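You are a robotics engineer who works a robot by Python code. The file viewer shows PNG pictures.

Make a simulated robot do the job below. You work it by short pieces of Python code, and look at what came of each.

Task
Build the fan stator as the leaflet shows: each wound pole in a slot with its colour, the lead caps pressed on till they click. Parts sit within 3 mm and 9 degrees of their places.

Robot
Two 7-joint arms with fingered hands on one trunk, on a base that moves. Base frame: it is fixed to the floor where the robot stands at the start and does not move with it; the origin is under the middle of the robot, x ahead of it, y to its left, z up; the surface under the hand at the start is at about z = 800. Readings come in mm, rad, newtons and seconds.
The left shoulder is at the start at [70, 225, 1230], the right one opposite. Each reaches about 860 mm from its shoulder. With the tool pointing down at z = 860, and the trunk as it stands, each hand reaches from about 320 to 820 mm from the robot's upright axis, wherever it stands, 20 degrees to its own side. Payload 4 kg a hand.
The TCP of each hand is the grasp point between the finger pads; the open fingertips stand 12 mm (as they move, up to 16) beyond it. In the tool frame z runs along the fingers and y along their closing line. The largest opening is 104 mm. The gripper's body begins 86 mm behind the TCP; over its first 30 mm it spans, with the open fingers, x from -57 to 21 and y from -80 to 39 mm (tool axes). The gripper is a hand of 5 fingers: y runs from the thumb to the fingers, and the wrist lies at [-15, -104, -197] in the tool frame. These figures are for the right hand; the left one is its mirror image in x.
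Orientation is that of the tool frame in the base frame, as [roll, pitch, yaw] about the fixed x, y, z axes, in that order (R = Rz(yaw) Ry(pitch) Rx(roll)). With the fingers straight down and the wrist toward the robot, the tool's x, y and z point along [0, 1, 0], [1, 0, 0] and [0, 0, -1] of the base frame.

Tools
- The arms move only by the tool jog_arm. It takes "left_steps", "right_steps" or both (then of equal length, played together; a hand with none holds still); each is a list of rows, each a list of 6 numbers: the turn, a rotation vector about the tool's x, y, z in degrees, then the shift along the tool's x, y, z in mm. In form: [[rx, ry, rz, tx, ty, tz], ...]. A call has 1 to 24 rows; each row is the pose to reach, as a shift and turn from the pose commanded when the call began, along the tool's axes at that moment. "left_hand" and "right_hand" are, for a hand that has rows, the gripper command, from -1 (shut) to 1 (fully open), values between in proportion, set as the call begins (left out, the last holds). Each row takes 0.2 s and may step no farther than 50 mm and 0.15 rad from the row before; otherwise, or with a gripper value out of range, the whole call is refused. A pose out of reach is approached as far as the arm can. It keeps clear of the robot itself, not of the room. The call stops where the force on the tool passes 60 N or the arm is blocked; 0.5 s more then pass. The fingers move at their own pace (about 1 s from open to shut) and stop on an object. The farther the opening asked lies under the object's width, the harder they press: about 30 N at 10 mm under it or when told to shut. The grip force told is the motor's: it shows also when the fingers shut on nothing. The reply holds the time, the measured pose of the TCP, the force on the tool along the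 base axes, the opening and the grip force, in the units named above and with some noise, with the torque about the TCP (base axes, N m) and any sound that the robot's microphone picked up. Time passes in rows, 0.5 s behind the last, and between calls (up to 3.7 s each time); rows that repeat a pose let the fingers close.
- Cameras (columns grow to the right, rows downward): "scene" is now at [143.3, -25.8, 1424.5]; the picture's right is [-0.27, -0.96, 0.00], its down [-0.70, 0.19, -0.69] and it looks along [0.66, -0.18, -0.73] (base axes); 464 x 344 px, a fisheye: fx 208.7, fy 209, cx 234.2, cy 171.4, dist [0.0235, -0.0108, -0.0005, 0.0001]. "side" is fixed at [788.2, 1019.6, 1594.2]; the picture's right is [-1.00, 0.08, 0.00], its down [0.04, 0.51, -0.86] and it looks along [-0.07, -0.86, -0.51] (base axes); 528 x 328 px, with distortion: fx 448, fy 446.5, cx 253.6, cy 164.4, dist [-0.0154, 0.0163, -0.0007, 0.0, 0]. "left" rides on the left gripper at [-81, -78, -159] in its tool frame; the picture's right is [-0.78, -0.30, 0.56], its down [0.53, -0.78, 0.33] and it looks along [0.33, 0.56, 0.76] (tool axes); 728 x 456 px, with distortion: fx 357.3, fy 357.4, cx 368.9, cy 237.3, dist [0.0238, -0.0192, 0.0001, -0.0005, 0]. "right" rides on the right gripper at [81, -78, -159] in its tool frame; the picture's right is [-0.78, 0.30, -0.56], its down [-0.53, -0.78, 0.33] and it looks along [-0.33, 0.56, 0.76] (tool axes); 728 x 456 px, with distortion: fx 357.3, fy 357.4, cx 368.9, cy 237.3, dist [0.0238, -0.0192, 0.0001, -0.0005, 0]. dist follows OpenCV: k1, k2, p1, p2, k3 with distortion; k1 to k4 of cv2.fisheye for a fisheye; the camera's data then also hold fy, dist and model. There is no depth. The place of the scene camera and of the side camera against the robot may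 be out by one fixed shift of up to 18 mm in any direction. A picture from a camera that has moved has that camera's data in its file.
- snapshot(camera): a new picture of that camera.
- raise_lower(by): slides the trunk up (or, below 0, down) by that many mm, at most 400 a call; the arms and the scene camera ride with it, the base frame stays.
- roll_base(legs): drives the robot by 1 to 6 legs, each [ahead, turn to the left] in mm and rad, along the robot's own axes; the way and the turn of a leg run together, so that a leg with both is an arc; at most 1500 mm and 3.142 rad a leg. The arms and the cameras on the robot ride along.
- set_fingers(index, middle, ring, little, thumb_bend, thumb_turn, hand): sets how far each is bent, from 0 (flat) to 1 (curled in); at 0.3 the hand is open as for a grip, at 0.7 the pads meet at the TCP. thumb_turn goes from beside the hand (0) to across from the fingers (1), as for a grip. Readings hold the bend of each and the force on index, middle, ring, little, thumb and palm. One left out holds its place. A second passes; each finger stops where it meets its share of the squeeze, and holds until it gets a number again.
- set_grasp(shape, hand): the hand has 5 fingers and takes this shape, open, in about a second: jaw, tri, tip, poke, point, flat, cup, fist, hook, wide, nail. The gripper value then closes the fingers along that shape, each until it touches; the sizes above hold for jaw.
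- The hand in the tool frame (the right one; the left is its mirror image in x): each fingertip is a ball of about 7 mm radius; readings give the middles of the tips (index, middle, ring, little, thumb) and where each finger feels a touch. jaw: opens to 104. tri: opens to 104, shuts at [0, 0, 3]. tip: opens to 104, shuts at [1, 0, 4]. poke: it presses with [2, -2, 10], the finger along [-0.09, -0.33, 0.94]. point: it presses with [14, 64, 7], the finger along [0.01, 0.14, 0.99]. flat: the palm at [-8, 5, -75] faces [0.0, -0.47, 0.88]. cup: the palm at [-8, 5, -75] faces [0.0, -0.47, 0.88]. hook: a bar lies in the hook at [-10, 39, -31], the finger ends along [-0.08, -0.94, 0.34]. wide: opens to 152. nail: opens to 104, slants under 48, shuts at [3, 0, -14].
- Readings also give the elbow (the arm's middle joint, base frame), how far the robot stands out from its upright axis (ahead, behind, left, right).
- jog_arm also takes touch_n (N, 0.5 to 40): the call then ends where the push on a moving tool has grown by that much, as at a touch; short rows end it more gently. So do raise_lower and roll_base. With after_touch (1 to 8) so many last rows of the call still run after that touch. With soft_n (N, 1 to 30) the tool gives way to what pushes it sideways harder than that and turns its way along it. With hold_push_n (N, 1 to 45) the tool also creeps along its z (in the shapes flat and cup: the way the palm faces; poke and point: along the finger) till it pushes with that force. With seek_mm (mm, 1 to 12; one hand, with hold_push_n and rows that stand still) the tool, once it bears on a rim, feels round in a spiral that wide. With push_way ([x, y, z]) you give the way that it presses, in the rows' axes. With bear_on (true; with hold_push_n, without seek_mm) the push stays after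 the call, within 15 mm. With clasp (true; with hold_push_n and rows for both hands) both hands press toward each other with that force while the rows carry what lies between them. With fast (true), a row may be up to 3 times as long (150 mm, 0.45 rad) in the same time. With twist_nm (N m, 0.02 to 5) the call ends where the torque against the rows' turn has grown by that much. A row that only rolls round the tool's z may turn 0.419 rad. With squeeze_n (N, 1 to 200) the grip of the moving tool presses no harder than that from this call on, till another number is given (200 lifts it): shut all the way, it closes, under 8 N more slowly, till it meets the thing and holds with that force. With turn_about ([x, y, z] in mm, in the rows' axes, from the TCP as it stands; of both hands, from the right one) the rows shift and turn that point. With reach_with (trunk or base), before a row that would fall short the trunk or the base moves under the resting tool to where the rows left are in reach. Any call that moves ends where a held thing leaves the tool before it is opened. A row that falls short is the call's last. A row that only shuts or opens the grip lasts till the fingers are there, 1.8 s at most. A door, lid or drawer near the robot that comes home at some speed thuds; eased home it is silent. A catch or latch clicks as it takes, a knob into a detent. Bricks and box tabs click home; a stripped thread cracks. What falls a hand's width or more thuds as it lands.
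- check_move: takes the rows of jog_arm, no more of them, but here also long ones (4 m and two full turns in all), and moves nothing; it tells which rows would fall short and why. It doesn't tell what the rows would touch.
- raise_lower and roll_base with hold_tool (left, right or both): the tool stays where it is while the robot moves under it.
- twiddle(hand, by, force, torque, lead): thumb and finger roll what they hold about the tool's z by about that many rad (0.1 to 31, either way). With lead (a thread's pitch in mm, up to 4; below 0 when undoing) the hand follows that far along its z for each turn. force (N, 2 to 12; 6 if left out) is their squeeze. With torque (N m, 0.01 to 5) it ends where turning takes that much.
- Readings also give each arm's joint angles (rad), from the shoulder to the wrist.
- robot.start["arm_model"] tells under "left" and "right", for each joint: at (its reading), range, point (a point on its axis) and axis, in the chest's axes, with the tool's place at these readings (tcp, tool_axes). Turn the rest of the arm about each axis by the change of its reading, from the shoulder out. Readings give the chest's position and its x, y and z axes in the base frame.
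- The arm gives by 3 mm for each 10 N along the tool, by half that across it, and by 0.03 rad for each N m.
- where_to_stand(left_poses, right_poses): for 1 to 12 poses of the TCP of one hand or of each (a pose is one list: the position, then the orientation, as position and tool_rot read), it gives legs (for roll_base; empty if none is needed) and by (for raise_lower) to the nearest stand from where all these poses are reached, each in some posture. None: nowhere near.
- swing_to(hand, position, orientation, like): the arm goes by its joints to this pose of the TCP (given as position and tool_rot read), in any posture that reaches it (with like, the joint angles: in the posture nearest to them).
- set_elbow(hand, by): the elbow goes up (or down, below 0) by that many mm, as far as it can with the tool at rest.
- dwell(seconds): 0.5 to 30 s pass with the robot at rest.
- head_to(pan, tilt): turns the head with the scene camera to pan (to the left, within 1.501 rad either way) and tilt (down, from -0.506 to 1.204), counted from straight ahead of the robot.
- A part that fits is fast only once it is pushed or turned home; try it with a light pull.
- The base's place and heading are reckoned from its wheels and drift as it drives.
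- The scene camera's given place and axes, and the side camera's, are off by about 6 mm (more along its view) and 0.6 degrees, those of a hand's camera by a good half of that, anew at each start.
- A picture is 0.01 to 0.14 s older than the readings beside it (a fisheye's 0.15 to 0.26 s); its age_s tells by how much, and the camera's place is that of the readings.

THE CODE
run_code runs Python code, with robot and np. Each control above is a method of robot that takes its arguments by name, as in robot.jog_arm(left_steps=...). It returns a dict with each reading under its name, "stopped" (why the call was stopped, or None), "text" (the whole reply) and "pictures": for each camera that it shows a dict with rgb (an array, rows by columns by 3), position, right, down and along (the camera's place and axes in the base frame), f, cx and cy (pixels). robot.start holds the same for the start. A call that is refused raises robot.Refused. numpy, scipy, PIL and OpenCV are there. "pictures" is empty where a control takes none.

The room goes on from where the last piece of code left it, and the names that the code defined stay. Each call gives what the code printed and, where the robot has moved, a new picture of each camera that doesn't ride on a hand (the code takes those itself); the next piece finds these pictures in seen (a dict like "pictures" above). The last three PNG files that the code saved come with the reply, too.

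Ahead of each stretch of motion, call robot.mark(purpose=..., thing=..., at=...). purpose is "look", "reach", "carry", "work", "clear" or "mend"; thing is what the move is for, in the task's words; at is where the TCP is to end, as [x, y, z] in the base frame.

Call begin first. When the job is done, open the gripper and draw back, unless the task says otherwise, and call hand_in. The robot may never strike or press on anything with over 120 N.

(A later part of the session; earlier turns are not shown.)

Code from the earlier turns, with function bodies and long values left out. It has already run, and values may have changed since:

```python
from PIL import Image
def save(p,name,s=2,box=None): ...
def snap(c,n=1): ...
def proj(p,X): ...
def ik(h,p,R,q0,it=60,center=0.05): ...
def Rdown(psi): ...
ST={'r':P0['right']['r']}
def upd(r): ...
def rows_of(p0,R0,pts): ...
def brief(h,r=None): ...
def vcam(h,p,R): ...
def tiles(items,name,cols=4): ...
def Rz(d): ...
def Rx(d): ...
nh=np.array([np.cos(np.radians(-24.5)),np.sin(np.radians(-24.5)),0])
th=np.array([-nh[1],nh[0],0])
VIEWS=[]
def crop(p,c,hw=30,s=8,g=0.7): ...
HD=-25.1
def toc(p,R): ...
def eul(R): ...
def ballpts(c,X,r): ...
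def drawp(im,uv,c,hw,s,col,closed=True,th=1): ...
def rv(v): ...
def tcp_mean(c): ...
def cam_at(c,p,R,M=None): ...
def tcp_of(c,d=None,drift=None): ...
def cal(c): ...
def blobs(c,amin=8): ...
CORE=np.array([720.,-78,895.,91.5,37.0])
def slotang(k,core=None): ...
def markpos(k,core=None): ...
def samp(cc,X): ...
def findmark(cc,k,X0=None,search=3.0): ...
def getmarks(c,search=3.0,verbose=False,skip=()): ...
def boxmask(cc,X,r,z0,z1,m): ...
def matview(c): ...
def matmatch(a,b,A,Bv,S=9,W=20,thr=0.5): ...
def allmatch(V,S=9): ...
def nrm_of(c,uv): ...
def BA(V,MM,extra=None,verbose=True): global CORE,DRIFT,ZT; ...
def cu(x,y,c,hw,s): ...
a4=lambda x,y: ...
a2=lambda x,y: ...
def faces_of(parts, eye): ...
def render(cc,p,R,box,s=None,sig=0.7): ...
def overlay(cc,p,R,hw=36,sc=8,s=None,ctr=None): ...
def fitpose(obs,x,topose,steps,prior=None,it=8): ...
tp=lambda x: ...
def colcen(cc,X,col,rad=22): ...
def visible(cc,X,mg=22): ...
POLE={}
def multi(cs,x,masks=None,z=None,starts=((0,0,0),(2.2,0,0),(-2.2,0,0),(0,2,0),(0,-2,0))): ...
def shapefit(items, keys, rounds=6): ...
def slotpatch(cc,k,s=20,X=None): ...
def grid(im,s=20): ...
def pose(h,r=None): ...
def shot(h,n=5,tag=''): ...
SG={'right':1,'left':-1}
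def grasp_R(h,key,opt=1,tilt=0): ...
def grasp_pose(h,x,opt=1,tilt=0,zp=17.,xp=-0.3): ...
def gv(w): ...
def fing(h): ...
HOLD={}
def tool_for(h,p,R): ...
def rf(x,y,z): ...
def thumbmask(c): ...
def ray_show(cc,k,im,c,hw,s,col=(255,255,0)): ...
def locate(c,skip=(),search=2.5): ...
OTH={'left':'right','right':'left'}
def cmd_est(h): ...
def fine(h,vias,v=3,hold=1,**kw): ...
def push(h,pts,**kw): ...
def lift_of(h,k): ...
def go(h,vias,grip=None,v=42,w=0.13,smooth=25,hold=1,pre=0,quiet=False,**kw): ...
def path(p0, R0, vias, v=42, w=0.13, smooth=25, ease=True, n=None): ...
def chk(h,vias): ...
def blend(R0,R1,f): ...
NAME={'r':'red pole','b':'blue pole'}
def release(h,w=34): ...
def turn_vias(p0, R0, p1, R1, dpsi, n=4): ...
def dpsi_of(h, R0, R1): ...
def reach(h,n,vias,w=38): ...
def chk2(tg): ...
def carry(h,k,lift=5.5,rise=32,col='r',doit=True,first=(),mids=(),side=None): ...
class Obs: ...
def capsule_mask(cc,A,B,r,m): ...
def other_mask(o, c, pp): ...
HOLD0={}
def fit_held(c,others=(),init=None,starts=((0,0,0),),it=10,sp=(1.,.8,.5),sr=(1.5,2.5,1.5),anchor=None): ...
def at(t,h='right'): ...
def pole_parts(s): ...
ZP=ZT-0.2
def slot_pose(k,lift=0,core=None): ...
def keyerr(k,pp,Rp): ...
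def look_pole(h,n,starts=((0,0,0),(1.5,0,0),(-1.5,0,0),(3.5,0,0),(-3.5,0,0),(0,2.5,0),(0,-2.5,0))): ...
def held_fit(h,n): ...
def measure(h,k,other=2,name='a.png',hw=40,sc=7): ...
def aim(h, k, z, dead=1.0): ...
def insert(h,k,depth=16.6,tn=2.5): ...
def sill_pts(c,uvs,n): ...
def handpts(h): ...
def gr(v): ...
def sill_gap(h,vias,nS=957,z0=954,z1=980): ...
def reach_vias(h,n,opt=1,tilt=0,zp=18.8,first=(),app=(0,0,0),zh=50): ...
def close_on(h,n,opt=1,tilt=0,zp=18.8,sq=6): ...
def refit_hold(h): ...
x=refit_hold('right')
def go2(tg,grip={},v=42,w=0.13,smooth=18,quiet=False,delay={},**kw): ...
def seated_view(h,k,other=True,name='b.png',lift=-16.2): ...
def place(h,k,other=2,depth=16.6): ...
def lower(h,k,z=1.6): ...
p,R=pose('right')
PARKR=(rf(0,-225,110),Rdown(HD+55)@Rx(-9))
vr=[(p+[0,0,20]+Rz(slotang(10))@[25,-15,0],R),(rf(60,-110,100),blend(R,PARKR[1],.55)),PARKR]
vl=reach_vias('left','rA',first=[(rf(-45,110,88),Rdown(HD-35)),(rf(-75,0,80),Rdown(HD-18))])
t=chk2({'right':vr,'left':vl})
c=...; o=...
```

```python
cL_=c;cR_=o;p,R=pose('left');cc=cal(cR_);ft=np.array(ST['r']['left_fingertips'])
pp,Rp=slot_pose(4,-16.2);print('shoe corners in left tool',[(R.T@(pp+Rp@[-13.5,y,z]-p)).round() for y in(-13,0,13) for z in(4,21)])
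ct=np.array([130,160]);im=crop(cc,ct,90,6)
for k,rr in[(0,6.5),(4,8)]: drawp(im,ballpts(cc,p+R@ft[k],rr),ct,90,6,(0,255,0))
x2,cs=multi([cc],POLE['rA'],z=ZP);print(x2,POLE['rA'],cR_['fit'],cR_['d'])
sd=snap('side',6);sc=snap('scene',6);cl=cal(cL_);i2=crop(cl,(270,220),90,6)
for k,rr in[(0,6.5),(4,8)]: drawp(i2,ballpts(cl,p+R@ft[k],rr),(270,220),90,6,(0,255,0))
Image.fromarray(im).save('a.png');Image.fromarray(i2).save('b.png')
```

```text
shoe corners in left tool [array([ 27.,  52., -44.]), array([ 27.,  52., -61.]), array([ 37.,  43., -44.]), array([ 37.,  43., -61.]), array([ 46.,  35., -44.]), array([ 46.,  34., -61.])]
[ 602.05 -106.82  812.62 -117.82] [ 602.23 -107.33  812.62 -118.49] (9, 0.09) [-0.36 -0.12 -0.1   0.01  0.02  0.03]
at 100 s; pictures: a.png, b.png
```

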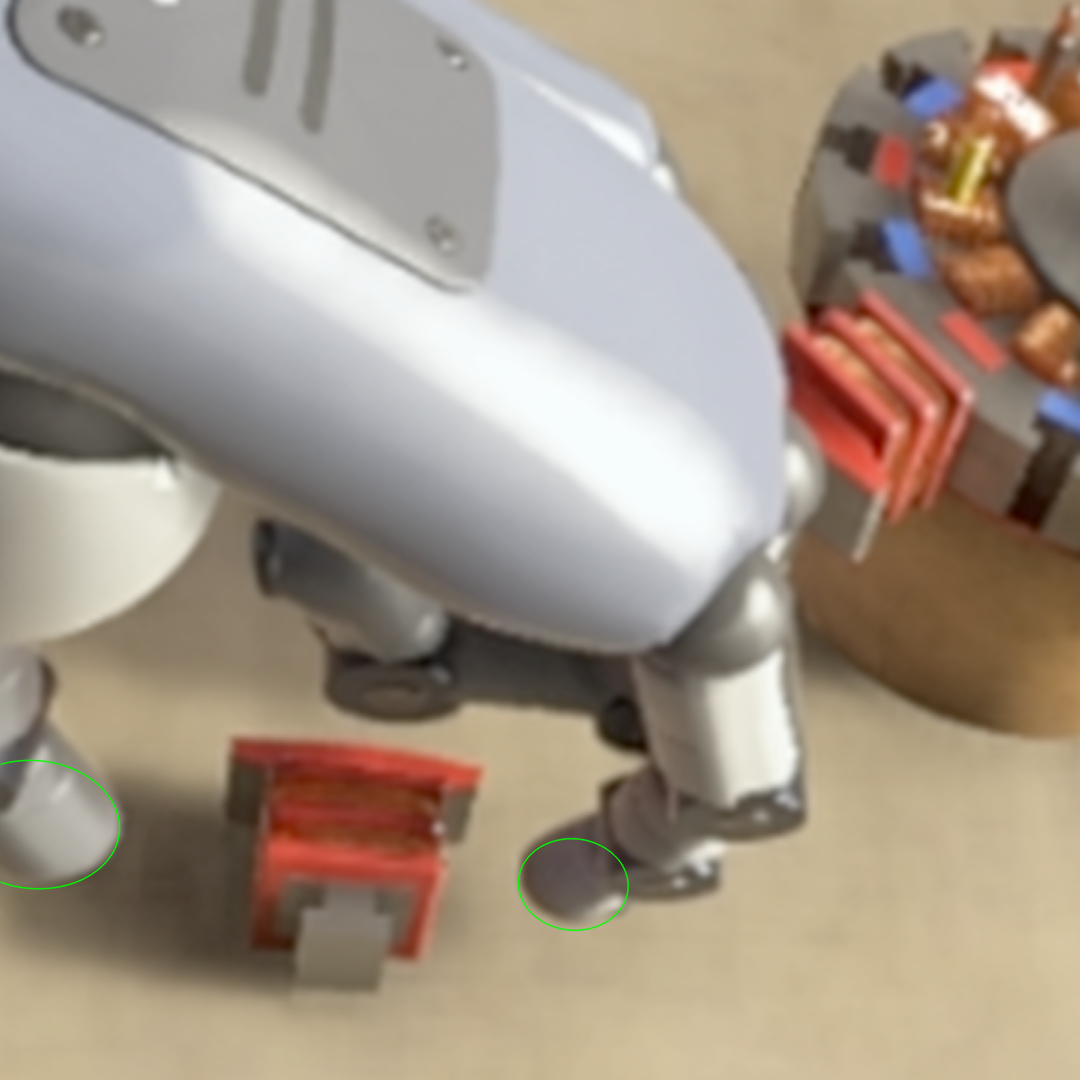

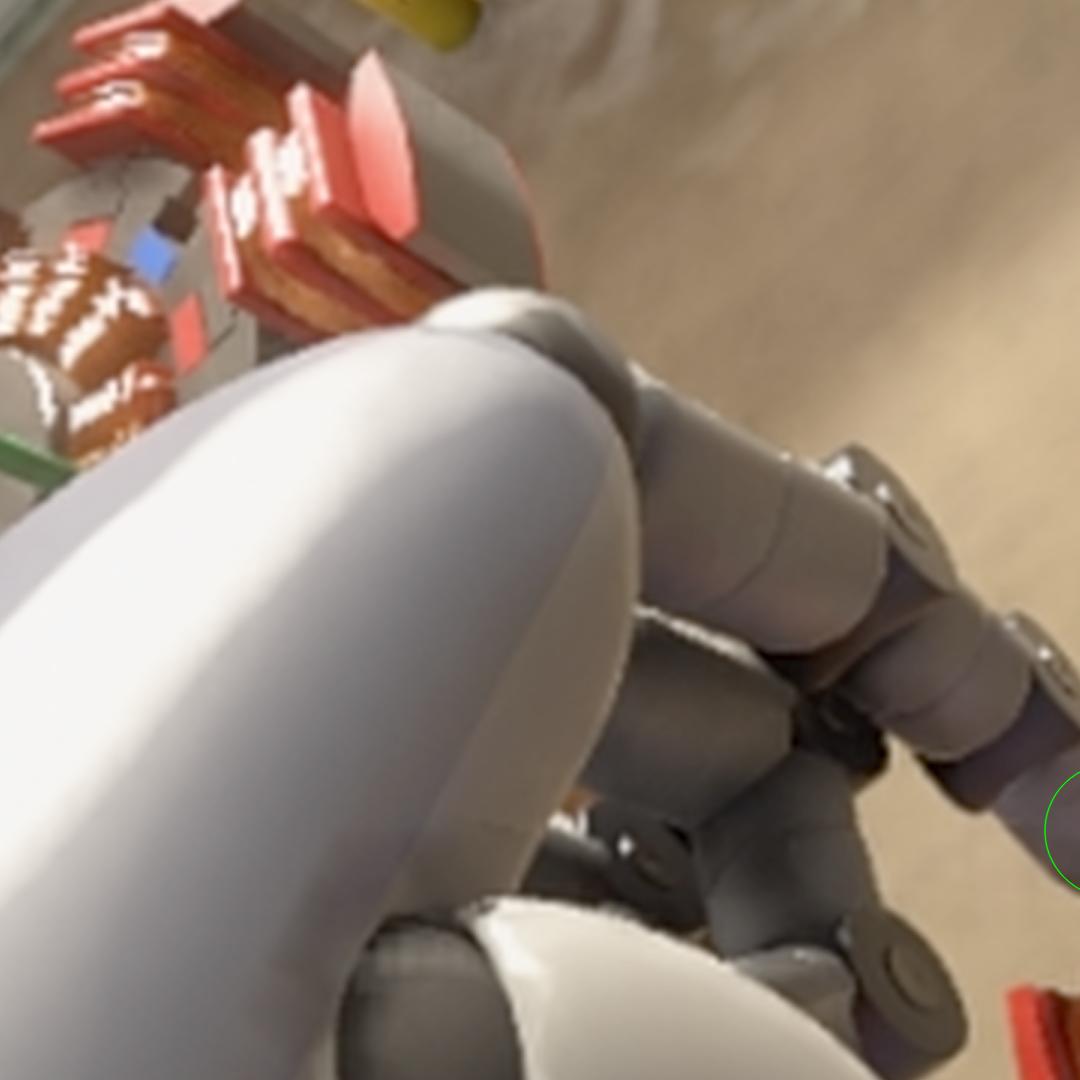

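```python
def handballs(h,w=20):
    y=w/2+7
    ch=[([(0,y,4),(2,y+11,-9),(4,y+15,-30),(7,32,-64)],8),([(0,-y-1,3),(0,-y-12,-12),(2,-y-22,-40)],10),([(2,-42,-60),(0,-50,-90)],22),
        ([(-10,30,-66),(-10,27,-31),(-9,3,-32),(-9,-4,-50)],9),([(-27,24,-71),(-26,20,-38),(-25,-2,-40),(-25,-7,-56)],9),([(-44,14,-79),(-41,12,-50),(-38,-5,-50),(-37,-8,-62)],9),
        ([(4,18,-80),(-42,5,-92)],16),([(2,-20,-105),(-38,-25,-112)],21),([(-2,-55,-130),(-32,-55,-135)],26),([(-15,-75,-160),(-15,-104,-197)],45),([(81,-78,-165),(50,-90,-180)],28)]
    o=[]
    for pts,r in ch:
        pts=np.array(pts,float)
        for a,b in zip(pts,pts[1:]):
            for f in np.linspace(0,1,4):o.append(np.r_[a+(b-a)*f,r])
    o=np.array(o);o[:,0]*=SG[h];return o
def cyl_d(X,r,z0,z1):
    dr=np.hypot(*(X[:,:2]-CORE[:2]).T)-r;dz=np.maximum(z0-X[:,2],X[:,2]-z1);return np.where((dr>0)|(dz>0),np.hypot(np.maximum(dr,0),np.maximum(dz,0)),np.maximum(dr,dz))
def core_gap(h,vias,w=20,skip_end=0,held=False,R_=70):
    Bs=handballs(h,w);g=[]
    if held:
        t,Q=HOLD[h];Bs=np.vstack([Bs,np.c_[t+np.array([[x,y,z] for x,y in[(-12,-11),(-12,11),(5,-7),(5,7),(13,0)] for z in(3,22)])@Q.T,np.full(10,3)]])
    for p,R in path(*pose(h),vias,15,.08,8):
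        X=p+Bs[:,:3]@R.T;g.append((np.min([cyl_d(X,R_,875,900.5),cyl_d(X,38,813,875),cyl_d(X,8,895,949),cyl_d(X,33,895,916)],0)-Bs[:,3]).min())
    return np.round(g).astype(int).tolist()
print('now',core_gap('left',[pose('left')],40))
p,R=pose('left');pg,Rg=grasp_pose('left',POLE['rA'],zp=18.8);d=R.T@(pg-p);print(d)
push('left',[(p+R@[d[0],min(d[1]+.5,2.6),d[2]],R)]*2,grip=gv(27),touch_n=3)
upd(robot.jog_arm(left_steps=[[0]*6]*2,left_hand=-1,squeeze_n=6));brief('left');fing('left')
ok=held_fit('left','rA');x=refit_hold('left');print(ok)
```

```text
now [11]
[ 1.19  2.83 -0.44]
left t 100.7 p [ 602.58 -106.37  836.08] psi -28.4 z [ 0.  0. -1.] F [-0.3, -0.3, -0.3] T [0.0, 0.02, 0.0] w 30.0 g 0.0 stop None
left t 102.2 p [ 602.47 -106.26  835.78] psi -28.4 z [ 0.  0. -1.] F [1.3, -0.6, 0.5] T [0.01, 0.02, -0.03] w 15.3 g 6.2 stop None
 tips [-0.1, 14.0, 4.4] [-0.5, -15.6, 3.3] ff [5.8, 0.0, 0.1, 0.0, 5.8, 0.1] ['left_touch: [[0.1, 8.2, 5.0], -, -, -, [0.0, -10.1, 2.2]]'] q [1.283, 0.166, -1.756, 2.122, 0.602, -1.752, 1.888]
held at [-0.4   0.51 23.16] shift [0.49 0.56 0.   0.04] cost 0.58
6dof [ 0.07 -0.11  0.17 -1.09 -1.35  0.02] 0.55
True
at 102 s; pictures: scene, side, b.png, c.png
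```

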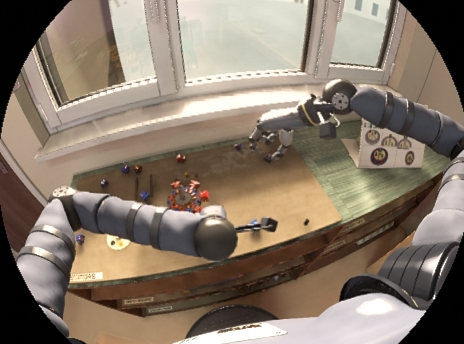

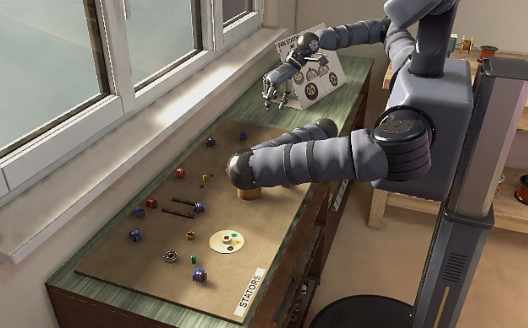

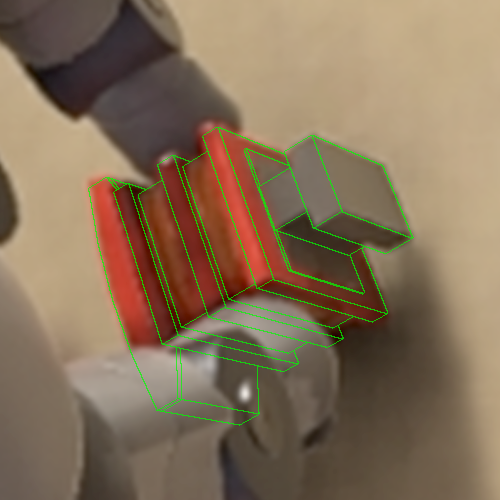

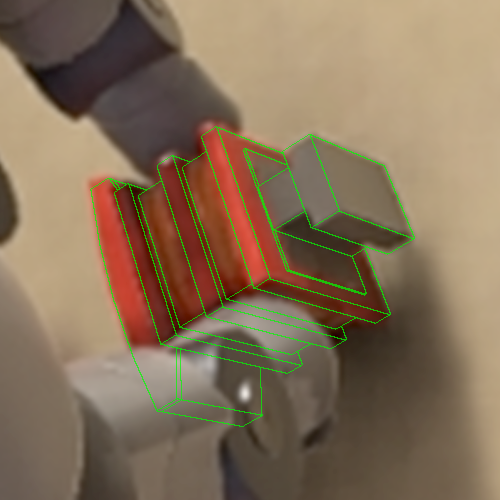

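```python
def carry_vias(h,k,lift=5.5,rise=32,first=(),mids=(),ahead=16,up=24):
    ph,Rh=tool_for(h,*slot_pose(k,lift));out=Rz(slotang(k))@[1,0,0];p,R=pose(h);ph=ph+out*0.7
    vias=[(p+[0,0,rise],R,18)] if not first else list(first);p1,R1=vias[-1][:2]
    pts=[np.array(m,float) for m in mids]+[ph+out*ahead+[0,0,up]];ln=np.cumsum([np.linalg.norm(b-a) for a,b in zip([p1]+pts,pts)]);dp=dpsi_of(h,R1,Rh);Rend=Rz(-dp)@Rh
    for f in sorted(set(np.round(np.r_[ln/ln[-1],.33,.66],4))):
        vias.append((np.array([np.interp(f*ln[-1],np.r_[0,ln],[q[i] for q in [p1]+pts]) for i in range(3)]),Rz(dp*f)@blend(R1,Rend,min(f,1))))
    return vias+[(ph+out*1+[0,0,8],Rh,14),(ph,Rh,7)]
def carry(h,k,col='r',doit=True,mingap=5,minsill=6,**kw):
    vias=carry_vias(h,k,**kw);t=chk(h,vias);g=core_gap(h,vias[:-2],held=True);sg=sill_gap(h,vias);print('gaps',min(g),sg)
    if not t.startswith('every') or not doit or min(g)<mingap or sg<minsill: print(t,g);return False
    robot.mark(purpose='carry',thing=NAME[col],at=vias[-1][0].round().tolist());r=go(h,vias,v=36,smooth=15);fing(h)
    if r['stopped'] is None: robot.mark(purpose='work',thing=NAME[col],at=(vias[-1][0]-[0,0,21]).round().tolist());return True
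    return False
p,R=pose('left')
if carry('left',2,first=[(p+Rz(HD)@[-4,-2,10],R,10),(p+Rz(HD)@[-25,-5,45],R,25)],mids=[rf(-105,-45,40)]): print(place('left',2))
```

```text
gaps 10 234
left t 106.3 p [672.78 -47.05 917.4 ] psi 52.7 z [-0.01  0.03 -1.  ] F [-0.4, 0.2, -1.2] T [-0.01, 0.0, -0.01] w 13.5 g 6.0 stop None
 tips [-0.1, 14.0, 4.4] [-1.1, -16.4, 2.7] ff [5.9, 0.0, 0.0, 0.0, 6.0, 0.0] ['left_touch: [[-1.1, 8.7, 3.8], -, -, -, [-1.2, -10.2, 3.6]]'] q [1.953, -0.009, -2.054, 1.787, 1.81, -1.696, 2.981]
 1 view: key err [-0.81 -2.05  5.24] rot [0.28 0.13 2.11] in hand [ 0.92 -0.23  0.03  0.56  0.08  1.86] cost 0.64 (11, 0.12)
 2 views: key err [-0.59 -2.3   5.51] rot [0.12 0.63 2.58] (10, 0.13)
left t 107.6 p [676.8  -45.12 915.11] psi 50.7 z [-0.01  0.02 -1.  ] F [0.3, 0.7, 0.0] T [0.01, -0.02, 0.01] w 14.2 g 5.5 stop None
 1 view: key err [-0.36  0.65  2.67] rot [-0.22  0.45 -0.91] in hand [ 0.62 -0.2   0.05  0.08  0.85  0.82] cost 0.67 (11, 0.13)
 2 views: key err [0.12 0.16 3.43] rot [-0.33  0.33 -0.78] (11, 0.14)
left t 108.4 p [674.88 -44.59 912.98] psi 50.7 z [-0.01  0.02 -1.  ] F [0.5, 0.0, -0.7] T [0.02, 0.01, 0.01] w 14.2 g 5.7 stop None
 1 view: key err [-0.8   0.39  0.15] rot [-0.05  0.43 -1.02] in hand [ 0.54 -0.17  0.01  0.23  0.8   0.71] cost 0.65 (11, 0.11)
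 2 views: key err [-0.33 -0.14  0.86] rot [-0.27  0.54 -0.85] (10, 0.13)
left t 110.7 p [676.71 -45.04 895.03] psi 51.2 z [-0.01  0.02 -1.  ] F [-1.2, 1.1, 1.5] T [-0.02, 0.0, 0.02] w 15.2 g 6.2 stop None
key now [  0.12  -0.57 -18.1 ]
 tips [-0.1, 14.0, 4.4] [-0.4, -16.7, 3.7] ff [6.1, 0.0, 0.0, 0.0, 6.1, 0.0] ['left_touch: [[0.5, 8.2, 3.9], -, -, -, [0.0, -10.8, 2.7]]'] q [1.913, -0.014, -2.087, 1.794, 1.751, -1.663, 2.988]
True
at 111 s; pictures: scene, side, a.png, b.png
```

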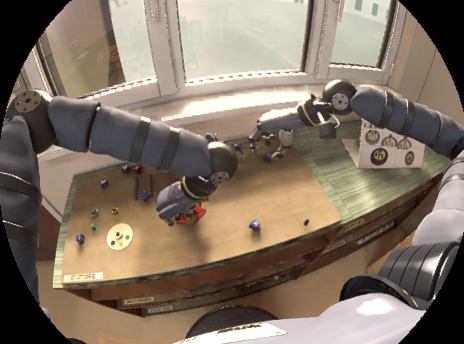

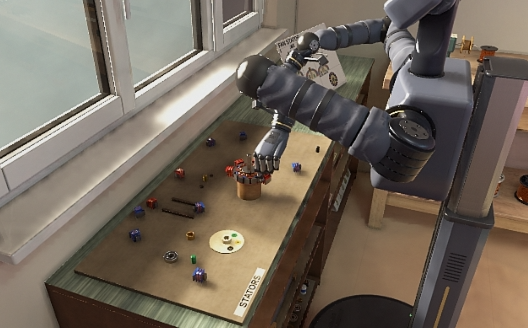

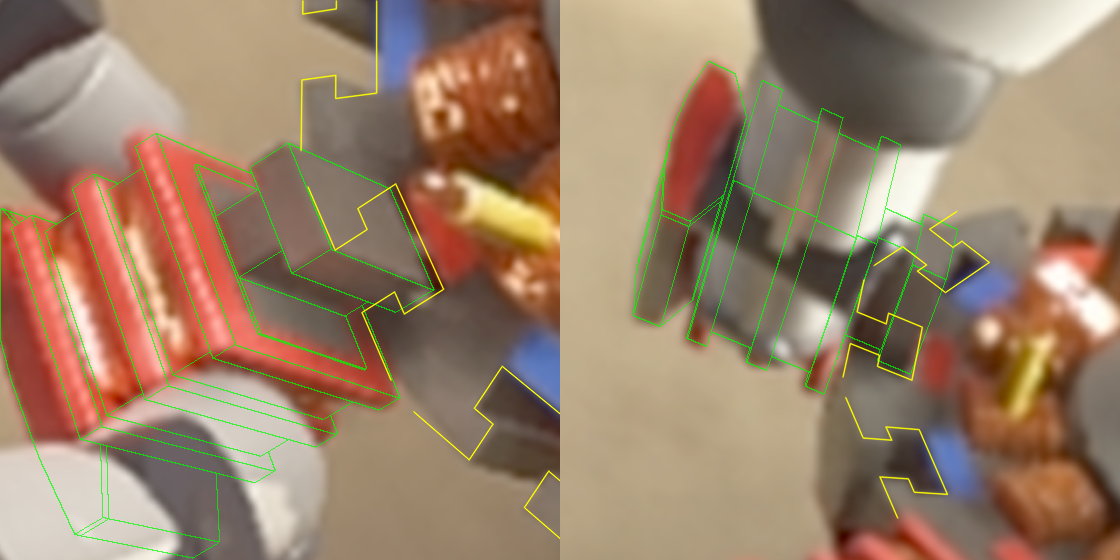

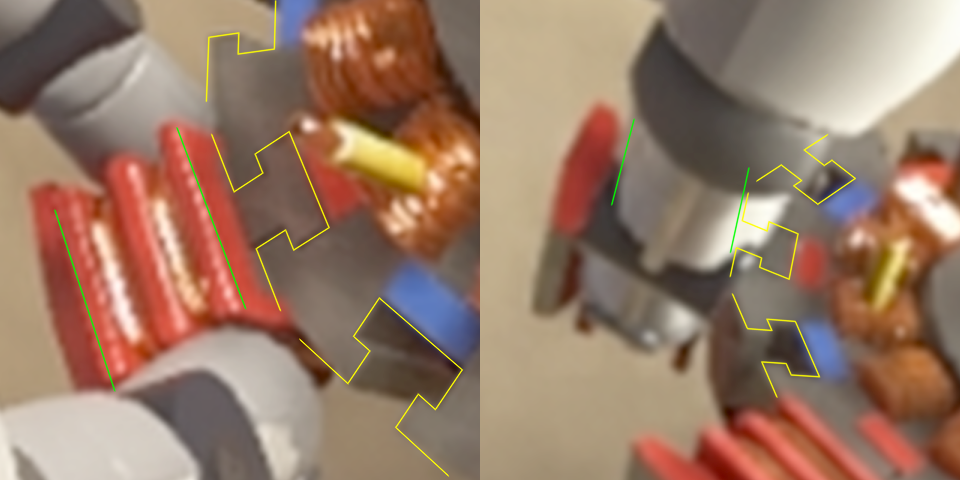

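```python
def sill_gap(h,vias,nS=957,z0=954,z1=980,w=40):
    g=1e9;Bs=handballs(h,w)
    for p,R in path(*pose(h),vias,20,.1,18):
        X=p+Bs[:,:3]@R.T;dn=np.maximum(nS-X@nh,0);dz=np.maximum(np.maximum(z0-X[:,2],X[:,2]-z1),0);g=min(g,(np.hypot(dn,dz)-Bs[:,3]).min())
    return round(g)
def reach(h,n,vias,w=38,mingap=7):
    t=chk(h,vias);g=core_gap(h,vias,w);sg=sill_gap(h,vias);print('gaps',min(g[2:]),sg)
    if not t.startswith('every') or min(g[2:])<mingap or sg<8: print(t,g);return False
    robot.mark(purpose='reach',thing=NAME[n[0]],at=vias[-1][0].round().tolist());r=go(h,vias,grip=gv(w),smooth=18,w=0.135)
    if r['stopped']: return False
    look_pole(h,n);return True
def pick(h,n,**kw):
    ok=close_on(h,n,**kw);x=refit_hold(h);return ok and np.abs(x[3:]).max()<6
release('left');p,R=pose('left')
vias=reach_vias('left','rF',first=[(rf(-60,30,55),Rz(-8)@R),(rf(-10,70,70),Rdown(HD+40)),(rf(70,55,55),Rdown(HD+10))],app=-45*nh,zh=42)
if reach('left','rF',vias): print(pick('left','rF'))
```

```text
left t 113.3 p [675.84 -45.39 922.1 ] psi 51.1 z [-0.01  0.02 -1.  ] F [0.1, 0.4, -0.8] T [0.02, 0.03, 0.0] w 35.6 g 0.2 stop None
gaps 21 4
every row is in reach [12, 23, 34, 36, 36, 36, 37, 39, 42, 41, 36, 34, 32, 32, 33, 35, 30, 24, 21, 21, 25, 30, 37, 45, 54, 63, 74, 91, 101, 99, 97]
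at 113 s; pictures: scene, side
```

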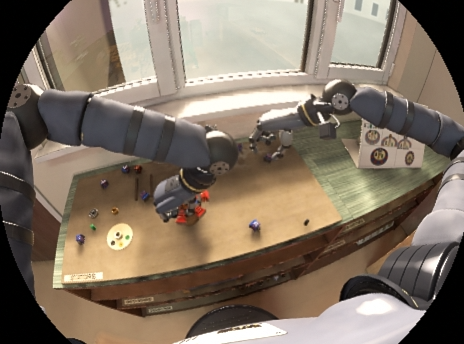

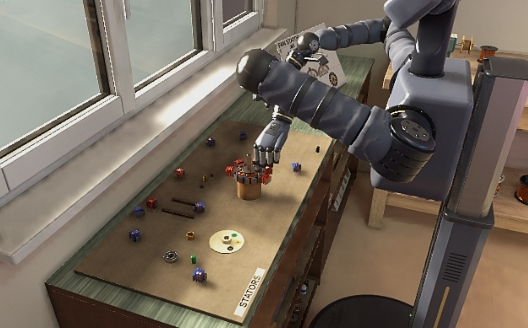

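```python
def reach_vias(h,n,opt=1,tilt=0,zp=18.8,first=(),app=(0,0,0),zh=50,z2=20,a2=0.12):
    pg,Rg=grasp_pose(h,POLE[n],opt,tilt,zp);p,R=first[-1][:2] if first else pose(h);app=np.array(app,float)
    return list(first)+turn_vias(p,R,pg+[0,0,zh]+app,Rg,dpsi_of(h,R,Rg))+[(pg+[0,0,z2]+app*a2,Rg,22),(pg,Rg,11)]
fs=[(rf(-60,30,55),Rz(-8)@R),(rf(-10,70,70),Rdown(HD+40)),(rf(70,55,55),Rdown(HD+10))]
for tl,ap,zh,z2,a2 in [(0,60,34,20,.12),(0,60,30,19,.2),(10,60,30,19,.2),(12,60,34,20,.15)]:
    vias=reach_vias('left','rF',tilt=tl,first=fs,app=-ap*nh,zh=zh,z2=z2,a2=a2);print(tl,ap,zh,sill_gap('left',vias),min(core_gap('left',vias,38)[2:]))
pg,Rg=grasp_pose('left',POLE['rF'],zp=18.8);Bs=handballs('left',40);X=pg+Bs[:,:3]@Rg.T;i=np.argsort(-(X@nh+Bs[:,3]))[:8];print(np.c_[X@nh+Bs[:,3],X[:,2],Bs[:,3]][i],POLE['rF'][:3]@nh)
```

```text
0 60 34 5 16
0 60 30 8 15
10 60 30 10 15
12 60 34 9 16
[[971.56 864.92   8.  ]
 [971.56 864.92   8.  ]
 [970.57 857.92   8.  ]
 [969.59 850.92   8.  ]
 [968.6  843.92   8.  ]
 [968.6  843.92   8.  ]
 [968.09 876.25   8.  ]
 [967.55 905.92   9.  ]] 926.0394158962016
at 113 s; pictures: none, as the robot has not moved
```

```python
fs=[(rf(-60,30,55),Rz(-8)@R),(rf(-10,72,66),Rdown(HD+40)),(rf(85,70,42),Rdown(HD+5)),(rf(140,40,0),Rdown(HD-12))]
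vias=reach_vias('left','rF',first=fs,app=-50*nh,zh=29,z2=19,a2=.14)
if reach('left','rF',vias): print(pick('left','rF'))
```

```text
gaps 24 6
every row is in reach [12, 23, 34, 36, 35, 35, 35, 37, 40, 39, 35, 33, 32, 33, 30, 28, 28, 25, 24, 25, 27, 32, 36, 40, 45, 51, 57, 72, 91, 100, 99, 97]
at 113 s; pictures: scene, side
```

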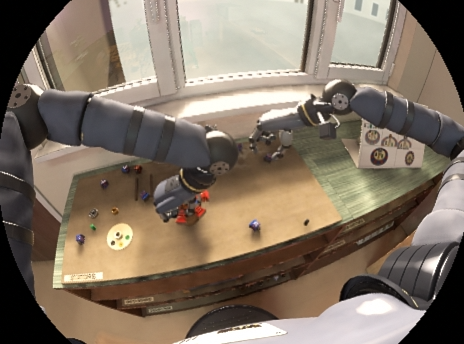

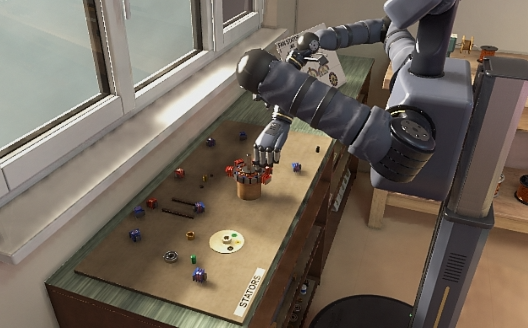

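```python
def along_vias(h,n,opt=1,tilt=0,zp=18.8,first=(),side=1,back=25,far=42):
    pg,Rg=grasp_pose(h,POLE[n],opt,tilt,zp);p,R=first[-1][:2] if first else pose(h);kd=Rz(POLE[n][3])@[side,0,0]
    return list(first)+turn_vias(p,R,pg+kd*far-back*nh+[0,0,32],Rg,dpsi_of(h,R,Rg),2)+[(pg+kd*20+[0,0,13],Rg,20),(pg+kd*6+[0,0,3],Rg,12),(pg,Rg,7)]
fs=[(rf(-60,30,55),Rz(-8)@R),(rf(-10,72,66),Rdown(HD+40)),(rf(85,65,45),Rdown(HD+5)),(rf(145,15,5),Rdown(HD-15))]
vias=along_vias('left','rF',tilt=10,first=fs)
if reach('left','rF',vias,w=42): print(pick('left','rF',tilt=10))
```

```text
gaps 21 10
left t 117.7 p [ 936.26 -183.44  833.78] psi -46.5 z [ 0.12  0.12 -0.98] F [-0.5, 0.4, 0.3] T [-0.02, 0.0, 0.0] w 42.1 g 0.0 stop None
rF seen [ 935.79 -185.93  812.62 -135.98] shift [ 2.79 -0.15  0.    0.64] cost 0.40 in tool [-5.68  1.58 20.48]
left t 118.5 p [ 934.7  -186.6   834.77] psi -46.5 z [ 0.12  0.12 -0.98] F [-0.2, -0.1, 0.6] T [0.0, 0.0, 0.01] w 29.4 g 0.1 stop None
left t 120.2 p [ 934.51 -186.51  834.83] psi -46.5 z [ 0.12  0.12 -0.98] F [-0.5, 0.5, -0.7] T [0.02, -0.01, 0.02] w 15.1 g 5.9 stop None
 tips [-0.3, 16.5, 4.3] [0.7, -13.4, 3.2] ff [5.1, 0.0, 0.0, 0.1, 5.6, 0.1] ['left_touch: [[0.0, 11.3, 3.4], -, -, -, [0.3, -7.9, 2.5]]'] q [1.581, 0.094, -2.047, 0.983, 1.244, -0.742, 0.763]
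held at [-2.58  2.59 22.09] shift [ 1.37 -1.47  0.   -0.58] cost 0.43
6dof [ 0.03 -0.1   0.04 -3.27 -0.56  1.71] 0.41
True
at 120 s; pictures: scene, side, a.png, b.png, c.png
```

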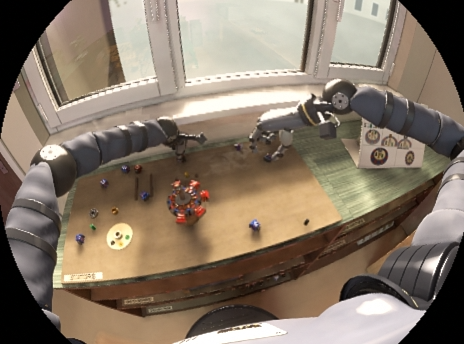

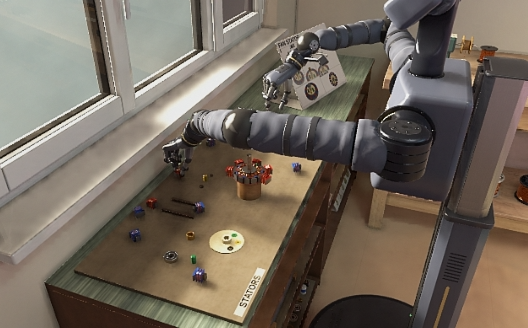

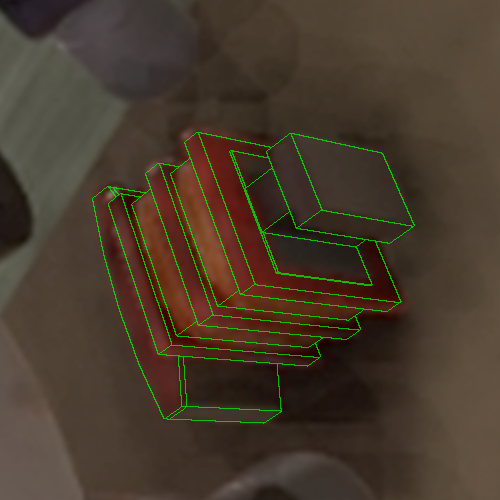

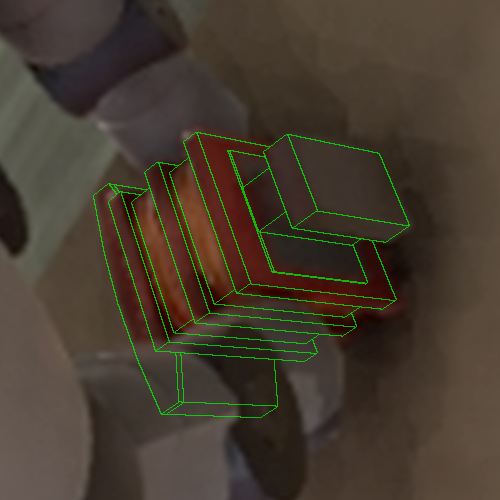

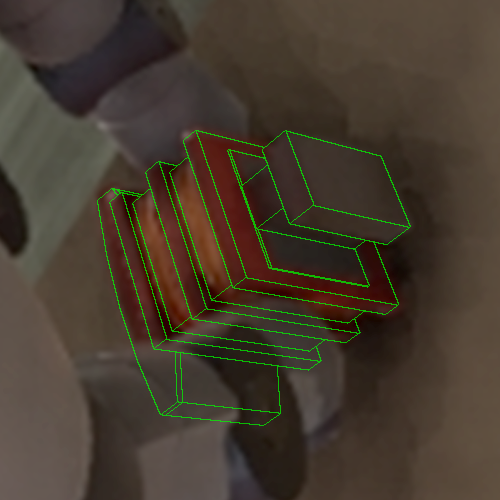

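```python
p,R=pose('left')
if carry('left',12,first=[(p+[0,0,6]-3*nh,R,8),(p+[0,0,22]-32*nh+8*th,R,20)],mids=[rf(140,50,15)]): print(place('left',12))
```

```text
gaps 12 9
left t 123.5 p [762.71 -42.82 917.91] psi -51.7 z [ 0.17  0.07 -0.98] F [0.6, 0.6, -0.7] T [-0.01, 0.0, 0.0] w 14.5 g 6.1 stop None
 tips [-0.3, 16.5, 4.3] [0.7, -13.4, 3.2] ff [5.0, 0.0, 0.1, 0.0, 5.0, 0.0] ['left_touch: [[-0.6, 10.7, 4.0], -, -, -, [0.2, -8.2, 2.5]]'] q [1.85, 0.593, -2.026, 2.159, 0.822, -1.096, 1.321]
 1 view: key err [-0.47 -0.47  6.21] rot [ 0.79 -2.15 -0.9 ] in hand [ 0.06 -0.31  0.27  0.92 -2.04 -1.21] cost 0.61 (12, 0.24)
 2 views: key err [-0.44 -0.48  6.27] rot [ 0.73 -2.16 -0.83] (10, 0.1)
left t 124.5 p [762.53 -43.84 913.06] psi -51.8 z [ 0.2   0.09 -0.98] F [-0.4, -0.6, -1.0] T [0.0, -0.02, -0.03] w 14.5 g 6.0 stop None
 1 view: key err [0.01 1.29 0.74] rot [ 2.39 -1.02  0.04] in hand [ 0.28 -0.2  -0.12  2.16 -2.29 -0.21] cost 0.78 (10, 0.25)
 2 views: key err [0.13 1.23 0.88] rot [ 2.52 -1.02 -0.07] (10, 0.11)
left t 125.2 p [762.58 -42.18 914.5 ] psi -51.7 z [ 0.18  0.1  -0.98] F [0.0, -0.6, -0.6] T [-0.02, 0.01, 0.0] w 14.5 g 6.4 stop None
 1 view: key err [-0.16  0.2   1.65] rot [ 0.6  -1.    0.43] in hand [ 0.32 -0.13 -0.21  2.   -2.04  0.17] cost 0.76 (11, 0.21)
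 2 views: key err [0.07 0.04 1.92] rot [ 0.73 -1.04  0.38] (10, 0.13)
left t 127.6 p [762.14 -42.08 894.74] psi -51.8 z [ 0.18  0.11 -0.98] F [1.2, -0.5, -0.1] T [0.01, -0.01, 0.02] w 15.7 g 5.2 stop None
key now [ -0.97   0.12 -17.86]
 tips [-0.3, 16.5, 4.3] [-0.1, -13.8, 3.8] ff [5.7, 0.1, 0.0, 0.0, 4.9, 0.0] ['left_touch: [[0.4, 11.6, 3.5], -, -, -, [0.1, -8.5, 2.7]]'] q [1.803, 0.56, -2.042, 2.135, 0.787, -1.115, 1.326]
True
at 128 s; pictures: scene, side, a.png, b.png
```

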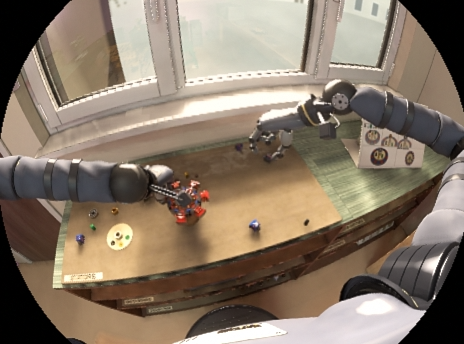

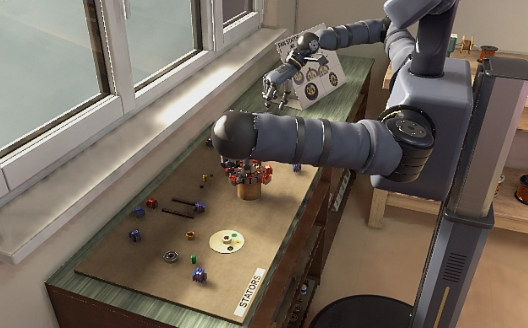

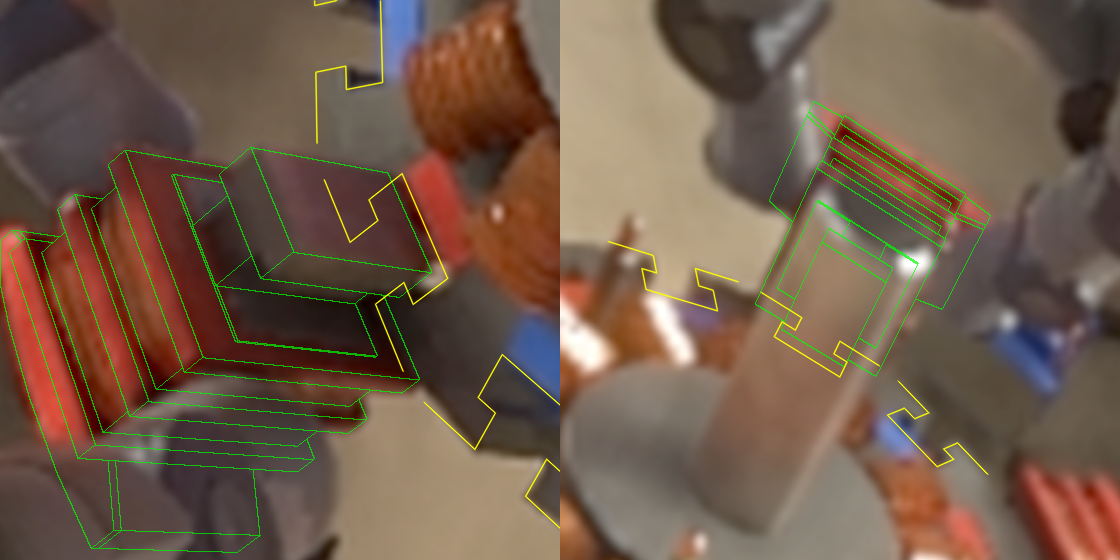

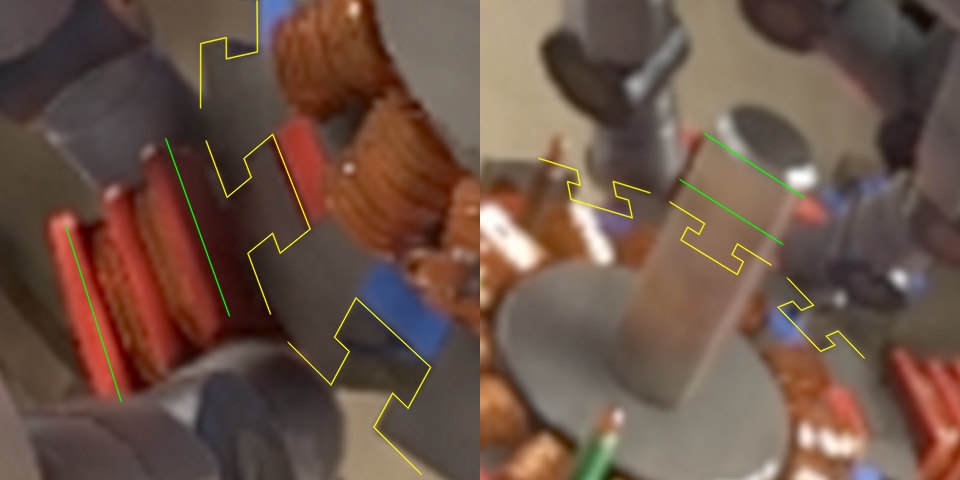

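```python
release('left');p,R=pose('left')
for tl in (15,18,22):
    vias=along_vias('left','rG',tilt=tl,first=[(p+[0,0,14]+Rz(slotang(12))@[35,0,0],R)],back=0,far=45);print(tl,chk('left',vias),sill_gap('left',vias),min(core_gap('left',vias,38)[2:]))
pg,Rg=vias[-1][:2];print(ik('left',*toc(pg,Rg),[1,.5,-.7,1,1.5,-1,-1.5]))
```

```text
left t 130.0 p [761.27 -41.76 921.27] psi -51.8 z [ 0.18  0.11 -0.98] F [0.8, 0.1, 0.0] T [0.04, 0.01, -0.02] w 35.5 g 0.0 stop None
15 every row is in reach 1 26
18 every row is in reach 8 26
22 every row is in reach 16 27
(array([ 1.14,  0.36, -0.81,  0.65,  1.57, -1.35, -1.9 ]), np.float64(2.0495186137532011e-13), np.float64(3.4451611389682973e-16), np.float64(0.6140520294995988))
at 130 s; pictures: scene, side
```

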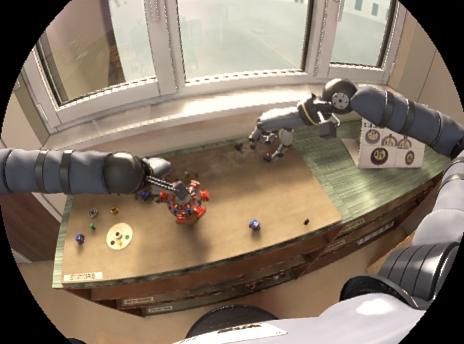

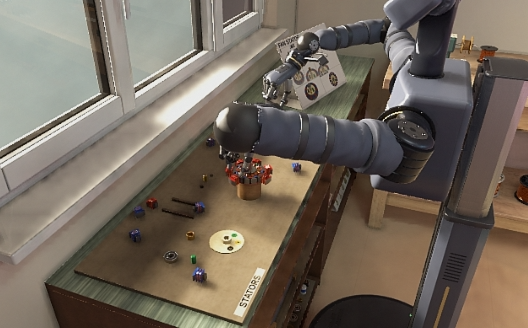

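```python
def shaft_gap(h,k,opt,tilt,zp=18.8,lift=-16.5,w=34):
    ps,Rs=slot_pose(k,lift);pg,Rg=grasp_pose(h,np.r_[ps,slotang(k)+180],opt,tilt,zp);Bs=handballs(h,w);X=pg+Bs[:,:3]@Rg.T
    return round((np.minimum(cyl_d(X,7.6,895,949),cyl_d(X,31,895,916))-Bs[:,3]).min())
print([(o,tl,shaft_gap('left',0,o,tl)) for o,tl in[(1,0),(1,15),(1,21),(1,28),(-1,0),(-1,-10),(-1,-20)]])
vias=along_vias('left','rG',tilt=21,first=[(p+[0,0,14]+Rz(slotang(12))@[35,0,0],R)],back=0,far=45)
hv=vias[:-3]+[(vias[-1][0]+Rz(POLE['rG'][3])@[24,0,18],vias[-1][1],18)]
print(reach('left','rG',hv,w=33));c=VIEWS[-1];save(c,'b.png',3,(200,150,560,456))
```

```text
[(1, 0, 20), (1, 15, 18), (1, 21, 13), (1, 28, 5), (-1, 0, 0), (-1, -10, 10), (-1, -20, 20)]
gaps 25 37
left t 133.2 p [981.29 -15.49 852.76] psi -129.1 z [ 0.27 -0.23 -0.94] F [0.0, -0.7, 0.0] T [0.01, -0.02, -0.01] w 34.8 g 0.1 stop None
rG seen [1002.31  -31.4   812.62  141.59] shift [ 3.51 -1.99  0.    0.67] cost 0.47 in tool [10.38 -1.01 46.88]
True
at 133 s; pictures: scene, side, a.png, b.png
```

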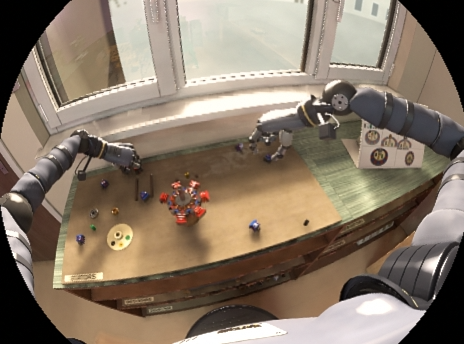

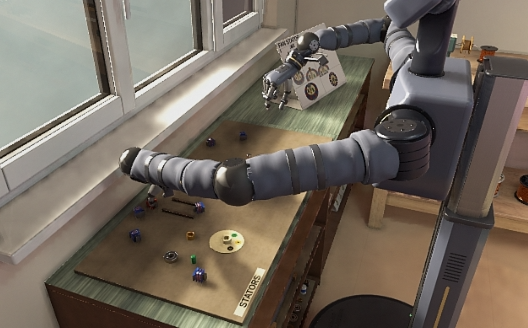

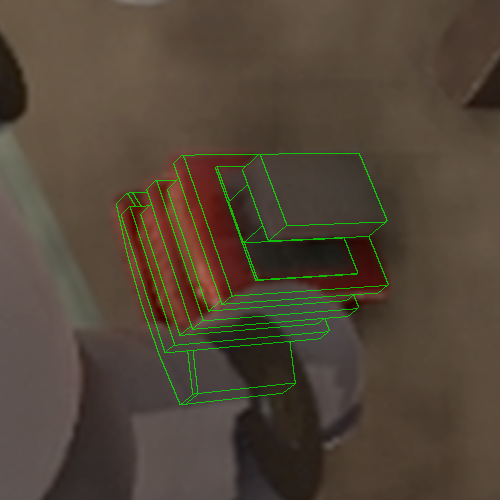

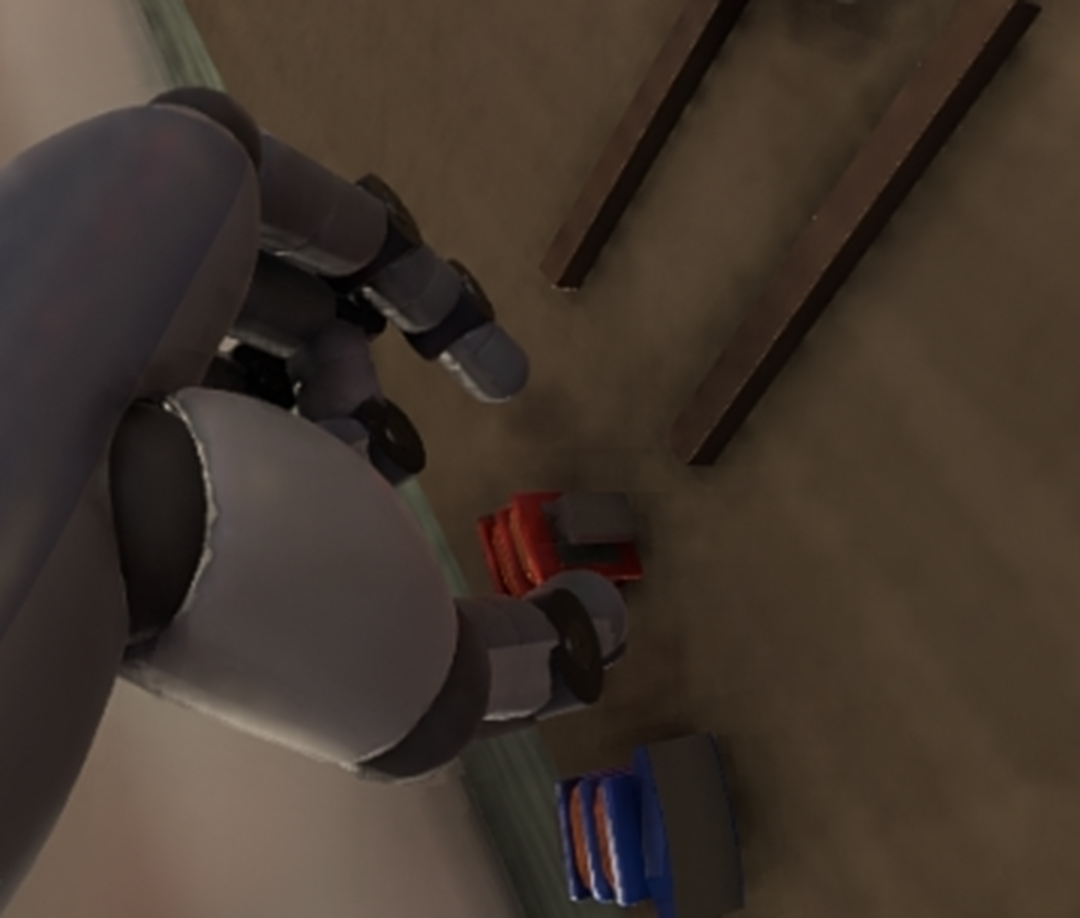

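```python
x,cs=multi([cal(c)],POLE['bE'],z=ZP,starts=((0,0,0),(3,0,0),(-3,0,0),(0,3,0),(0,-3,0)));print('bE',x,POLE['bE'],cs)
pg,Rg=grasp_pose('left',POLE['rG'],1,21,18.8);pg=pg+Rg@[0,.9,0];kd=Rz(POLE['rG'][3])@[1,0,0];vias=[(pg+kd*10+[0,0,6],Rg,14),(pg,Rg,7)];print(sill_gap('left',vias))
go('left',vias);look_pole('left','rG');ok=pick('left','rG',tilt=21);print(ok)
p,R=pose('left')
if ok and carry('left',0,first=[(p+[0,0,7]-3*nh,R,8),(p+[0,0,35]-40*nh,R,20)],mids=[rf(130,140,10),rf(20,110,40)]): print(place('left',0))
```

```text
bE [1037.11    6.78  812.62  -54.9 ] [1033.15    8.94  812.62  -53.51] 0.42786811063440616
11
left t 134.5 p [1000.54  -31.45  833.59] psi -128.4 z [ 0.28 -0.23 -0.93] F [0.8, -0.2, -0.3] T [0.0, 0.02, 0.0] w 34.8 g 0.0 stop None
rG seen [1002.48  -29.79  812.62  141.19] shift [ 0.17  1.61  0.   -0.41] cost 0.59 in tool [-7.14 -2.61 19.72]
left t 135.4 p [1001.26  -30.2   836.01] psi -128.4 z [ 0.28 -0.23 -0.93] F [-0.6, -0.7, -1.1] T [0.0, -0.01, 0.03] w 28.1 g 0.1 stop None
left t 136.9 p [1001.3   -30.14  835.69] psi -128.4 z [ 0.28 -0.23 -0.93] F [-0.6, 0.8, -0.5] T [-0.02, -0.02, -0.01] w 16.0 g 6.2 stop None
 tips [0.3, 13.9, 4.3] [0.5, -16.1, 3.3] ff [5.6, 0.0, 0.0, 0.1, 5.8, 0.1] ['left_touch: [[-0.2, 9.4, 3.4], -, -, -, [-0.8, -11.0, 2.8]]'] q [1.363, 0.428, -1.58, 0.618, 2.279, -1.141, -1.974]
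held at [-7.18  0.68 21.97] shift [-0.63 -1.75  0.   -1.01] cost 0.54
6dof [-0.15  0.06 -0.02  1.12  0.4  -0.31] 0.53
True
gaps 16 12
left t 142.8 p [716.58 -23.89 919.43] psi 2.9 z [-0.03  0.36 -0.93] F [-0.1, 0.7, -1.4] T [-0.02, -0.02, -0.03] w 16.0 g 5.3 stop None
 tips [0.3, 13.9, 4.3] [0.5, -16.1, 3.3] ff [5.6, 0.0, 0.0, 0.1, 5.6, 0.0] ['left_touch: [[-0.7, 8.8, 4.0], -, -, -, [-0.4, -11.0, 2.7]]'] q [1.833, 0.169, -1.958, 1.902, 1.363, -1.798, 2.047]
 1 view: key err [-0.57 -3.07  7.11] rot [-0.11 -1.15  1.38] in hand [ 1.   -0.93  0.51 -0.12 -1.55  1.33] cost 0.75 (9, 0.14)
 2 views: key err [-0.26 -3.19  7.37] rot [-0.05 -1.06  1.11] (10, 0.1)
left t 143.9 p [719.76 -23.05 913.47] psi 2.3 z [-0.03  0.36 -0.93] F [-0.1, -0.6, -1.1] T [-0.03, 0.01, 0.02] w 16.0 g 5.8 stop None
 1 view: key err [-1.63  0.87  1.06] rot [-0.25 -0.61  1.  ] in hand [ 0.81 -0.81  0.39 -0.25 -1.1   1.5 ] cost 0.85 (9, 0.15)
 2 views: key err [-0.94  0.59  1.68] rot [-0.06 -0.79  0.61] (10, 0.14)
left t 145.7 p [720.49 -24.08 909.34] psi 1.9 z [-0.03  0.36 -0.93] F [0.7, 0.1, -0.7] T [0.0, 0.02, -0.02] w 16.0 g 5.7 stop stopped in row 6 (left hand): the force on the tool changed by as much as was asked; the commanded pose now lies on the row's line, as far along as the tool got
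key now [ 0.07 -0.05 -3.34]
 tips [0.3, 13.9, 4.3] [0.5, -16.1, 3.3] ff [5.5, 0.1, 0.0, 0.1, 5.6, 0.0] ['left_touch: [[0.0, 8.6, 3.9], -, -, -, [-0.1, -10.1, 3.4]]'] q [1.813, 0.169, -1.974, 1.897, 1.332, -1.78, 2.035]
False
at 146 s; pictures: scene, side, c.png, a.png, b.png
```

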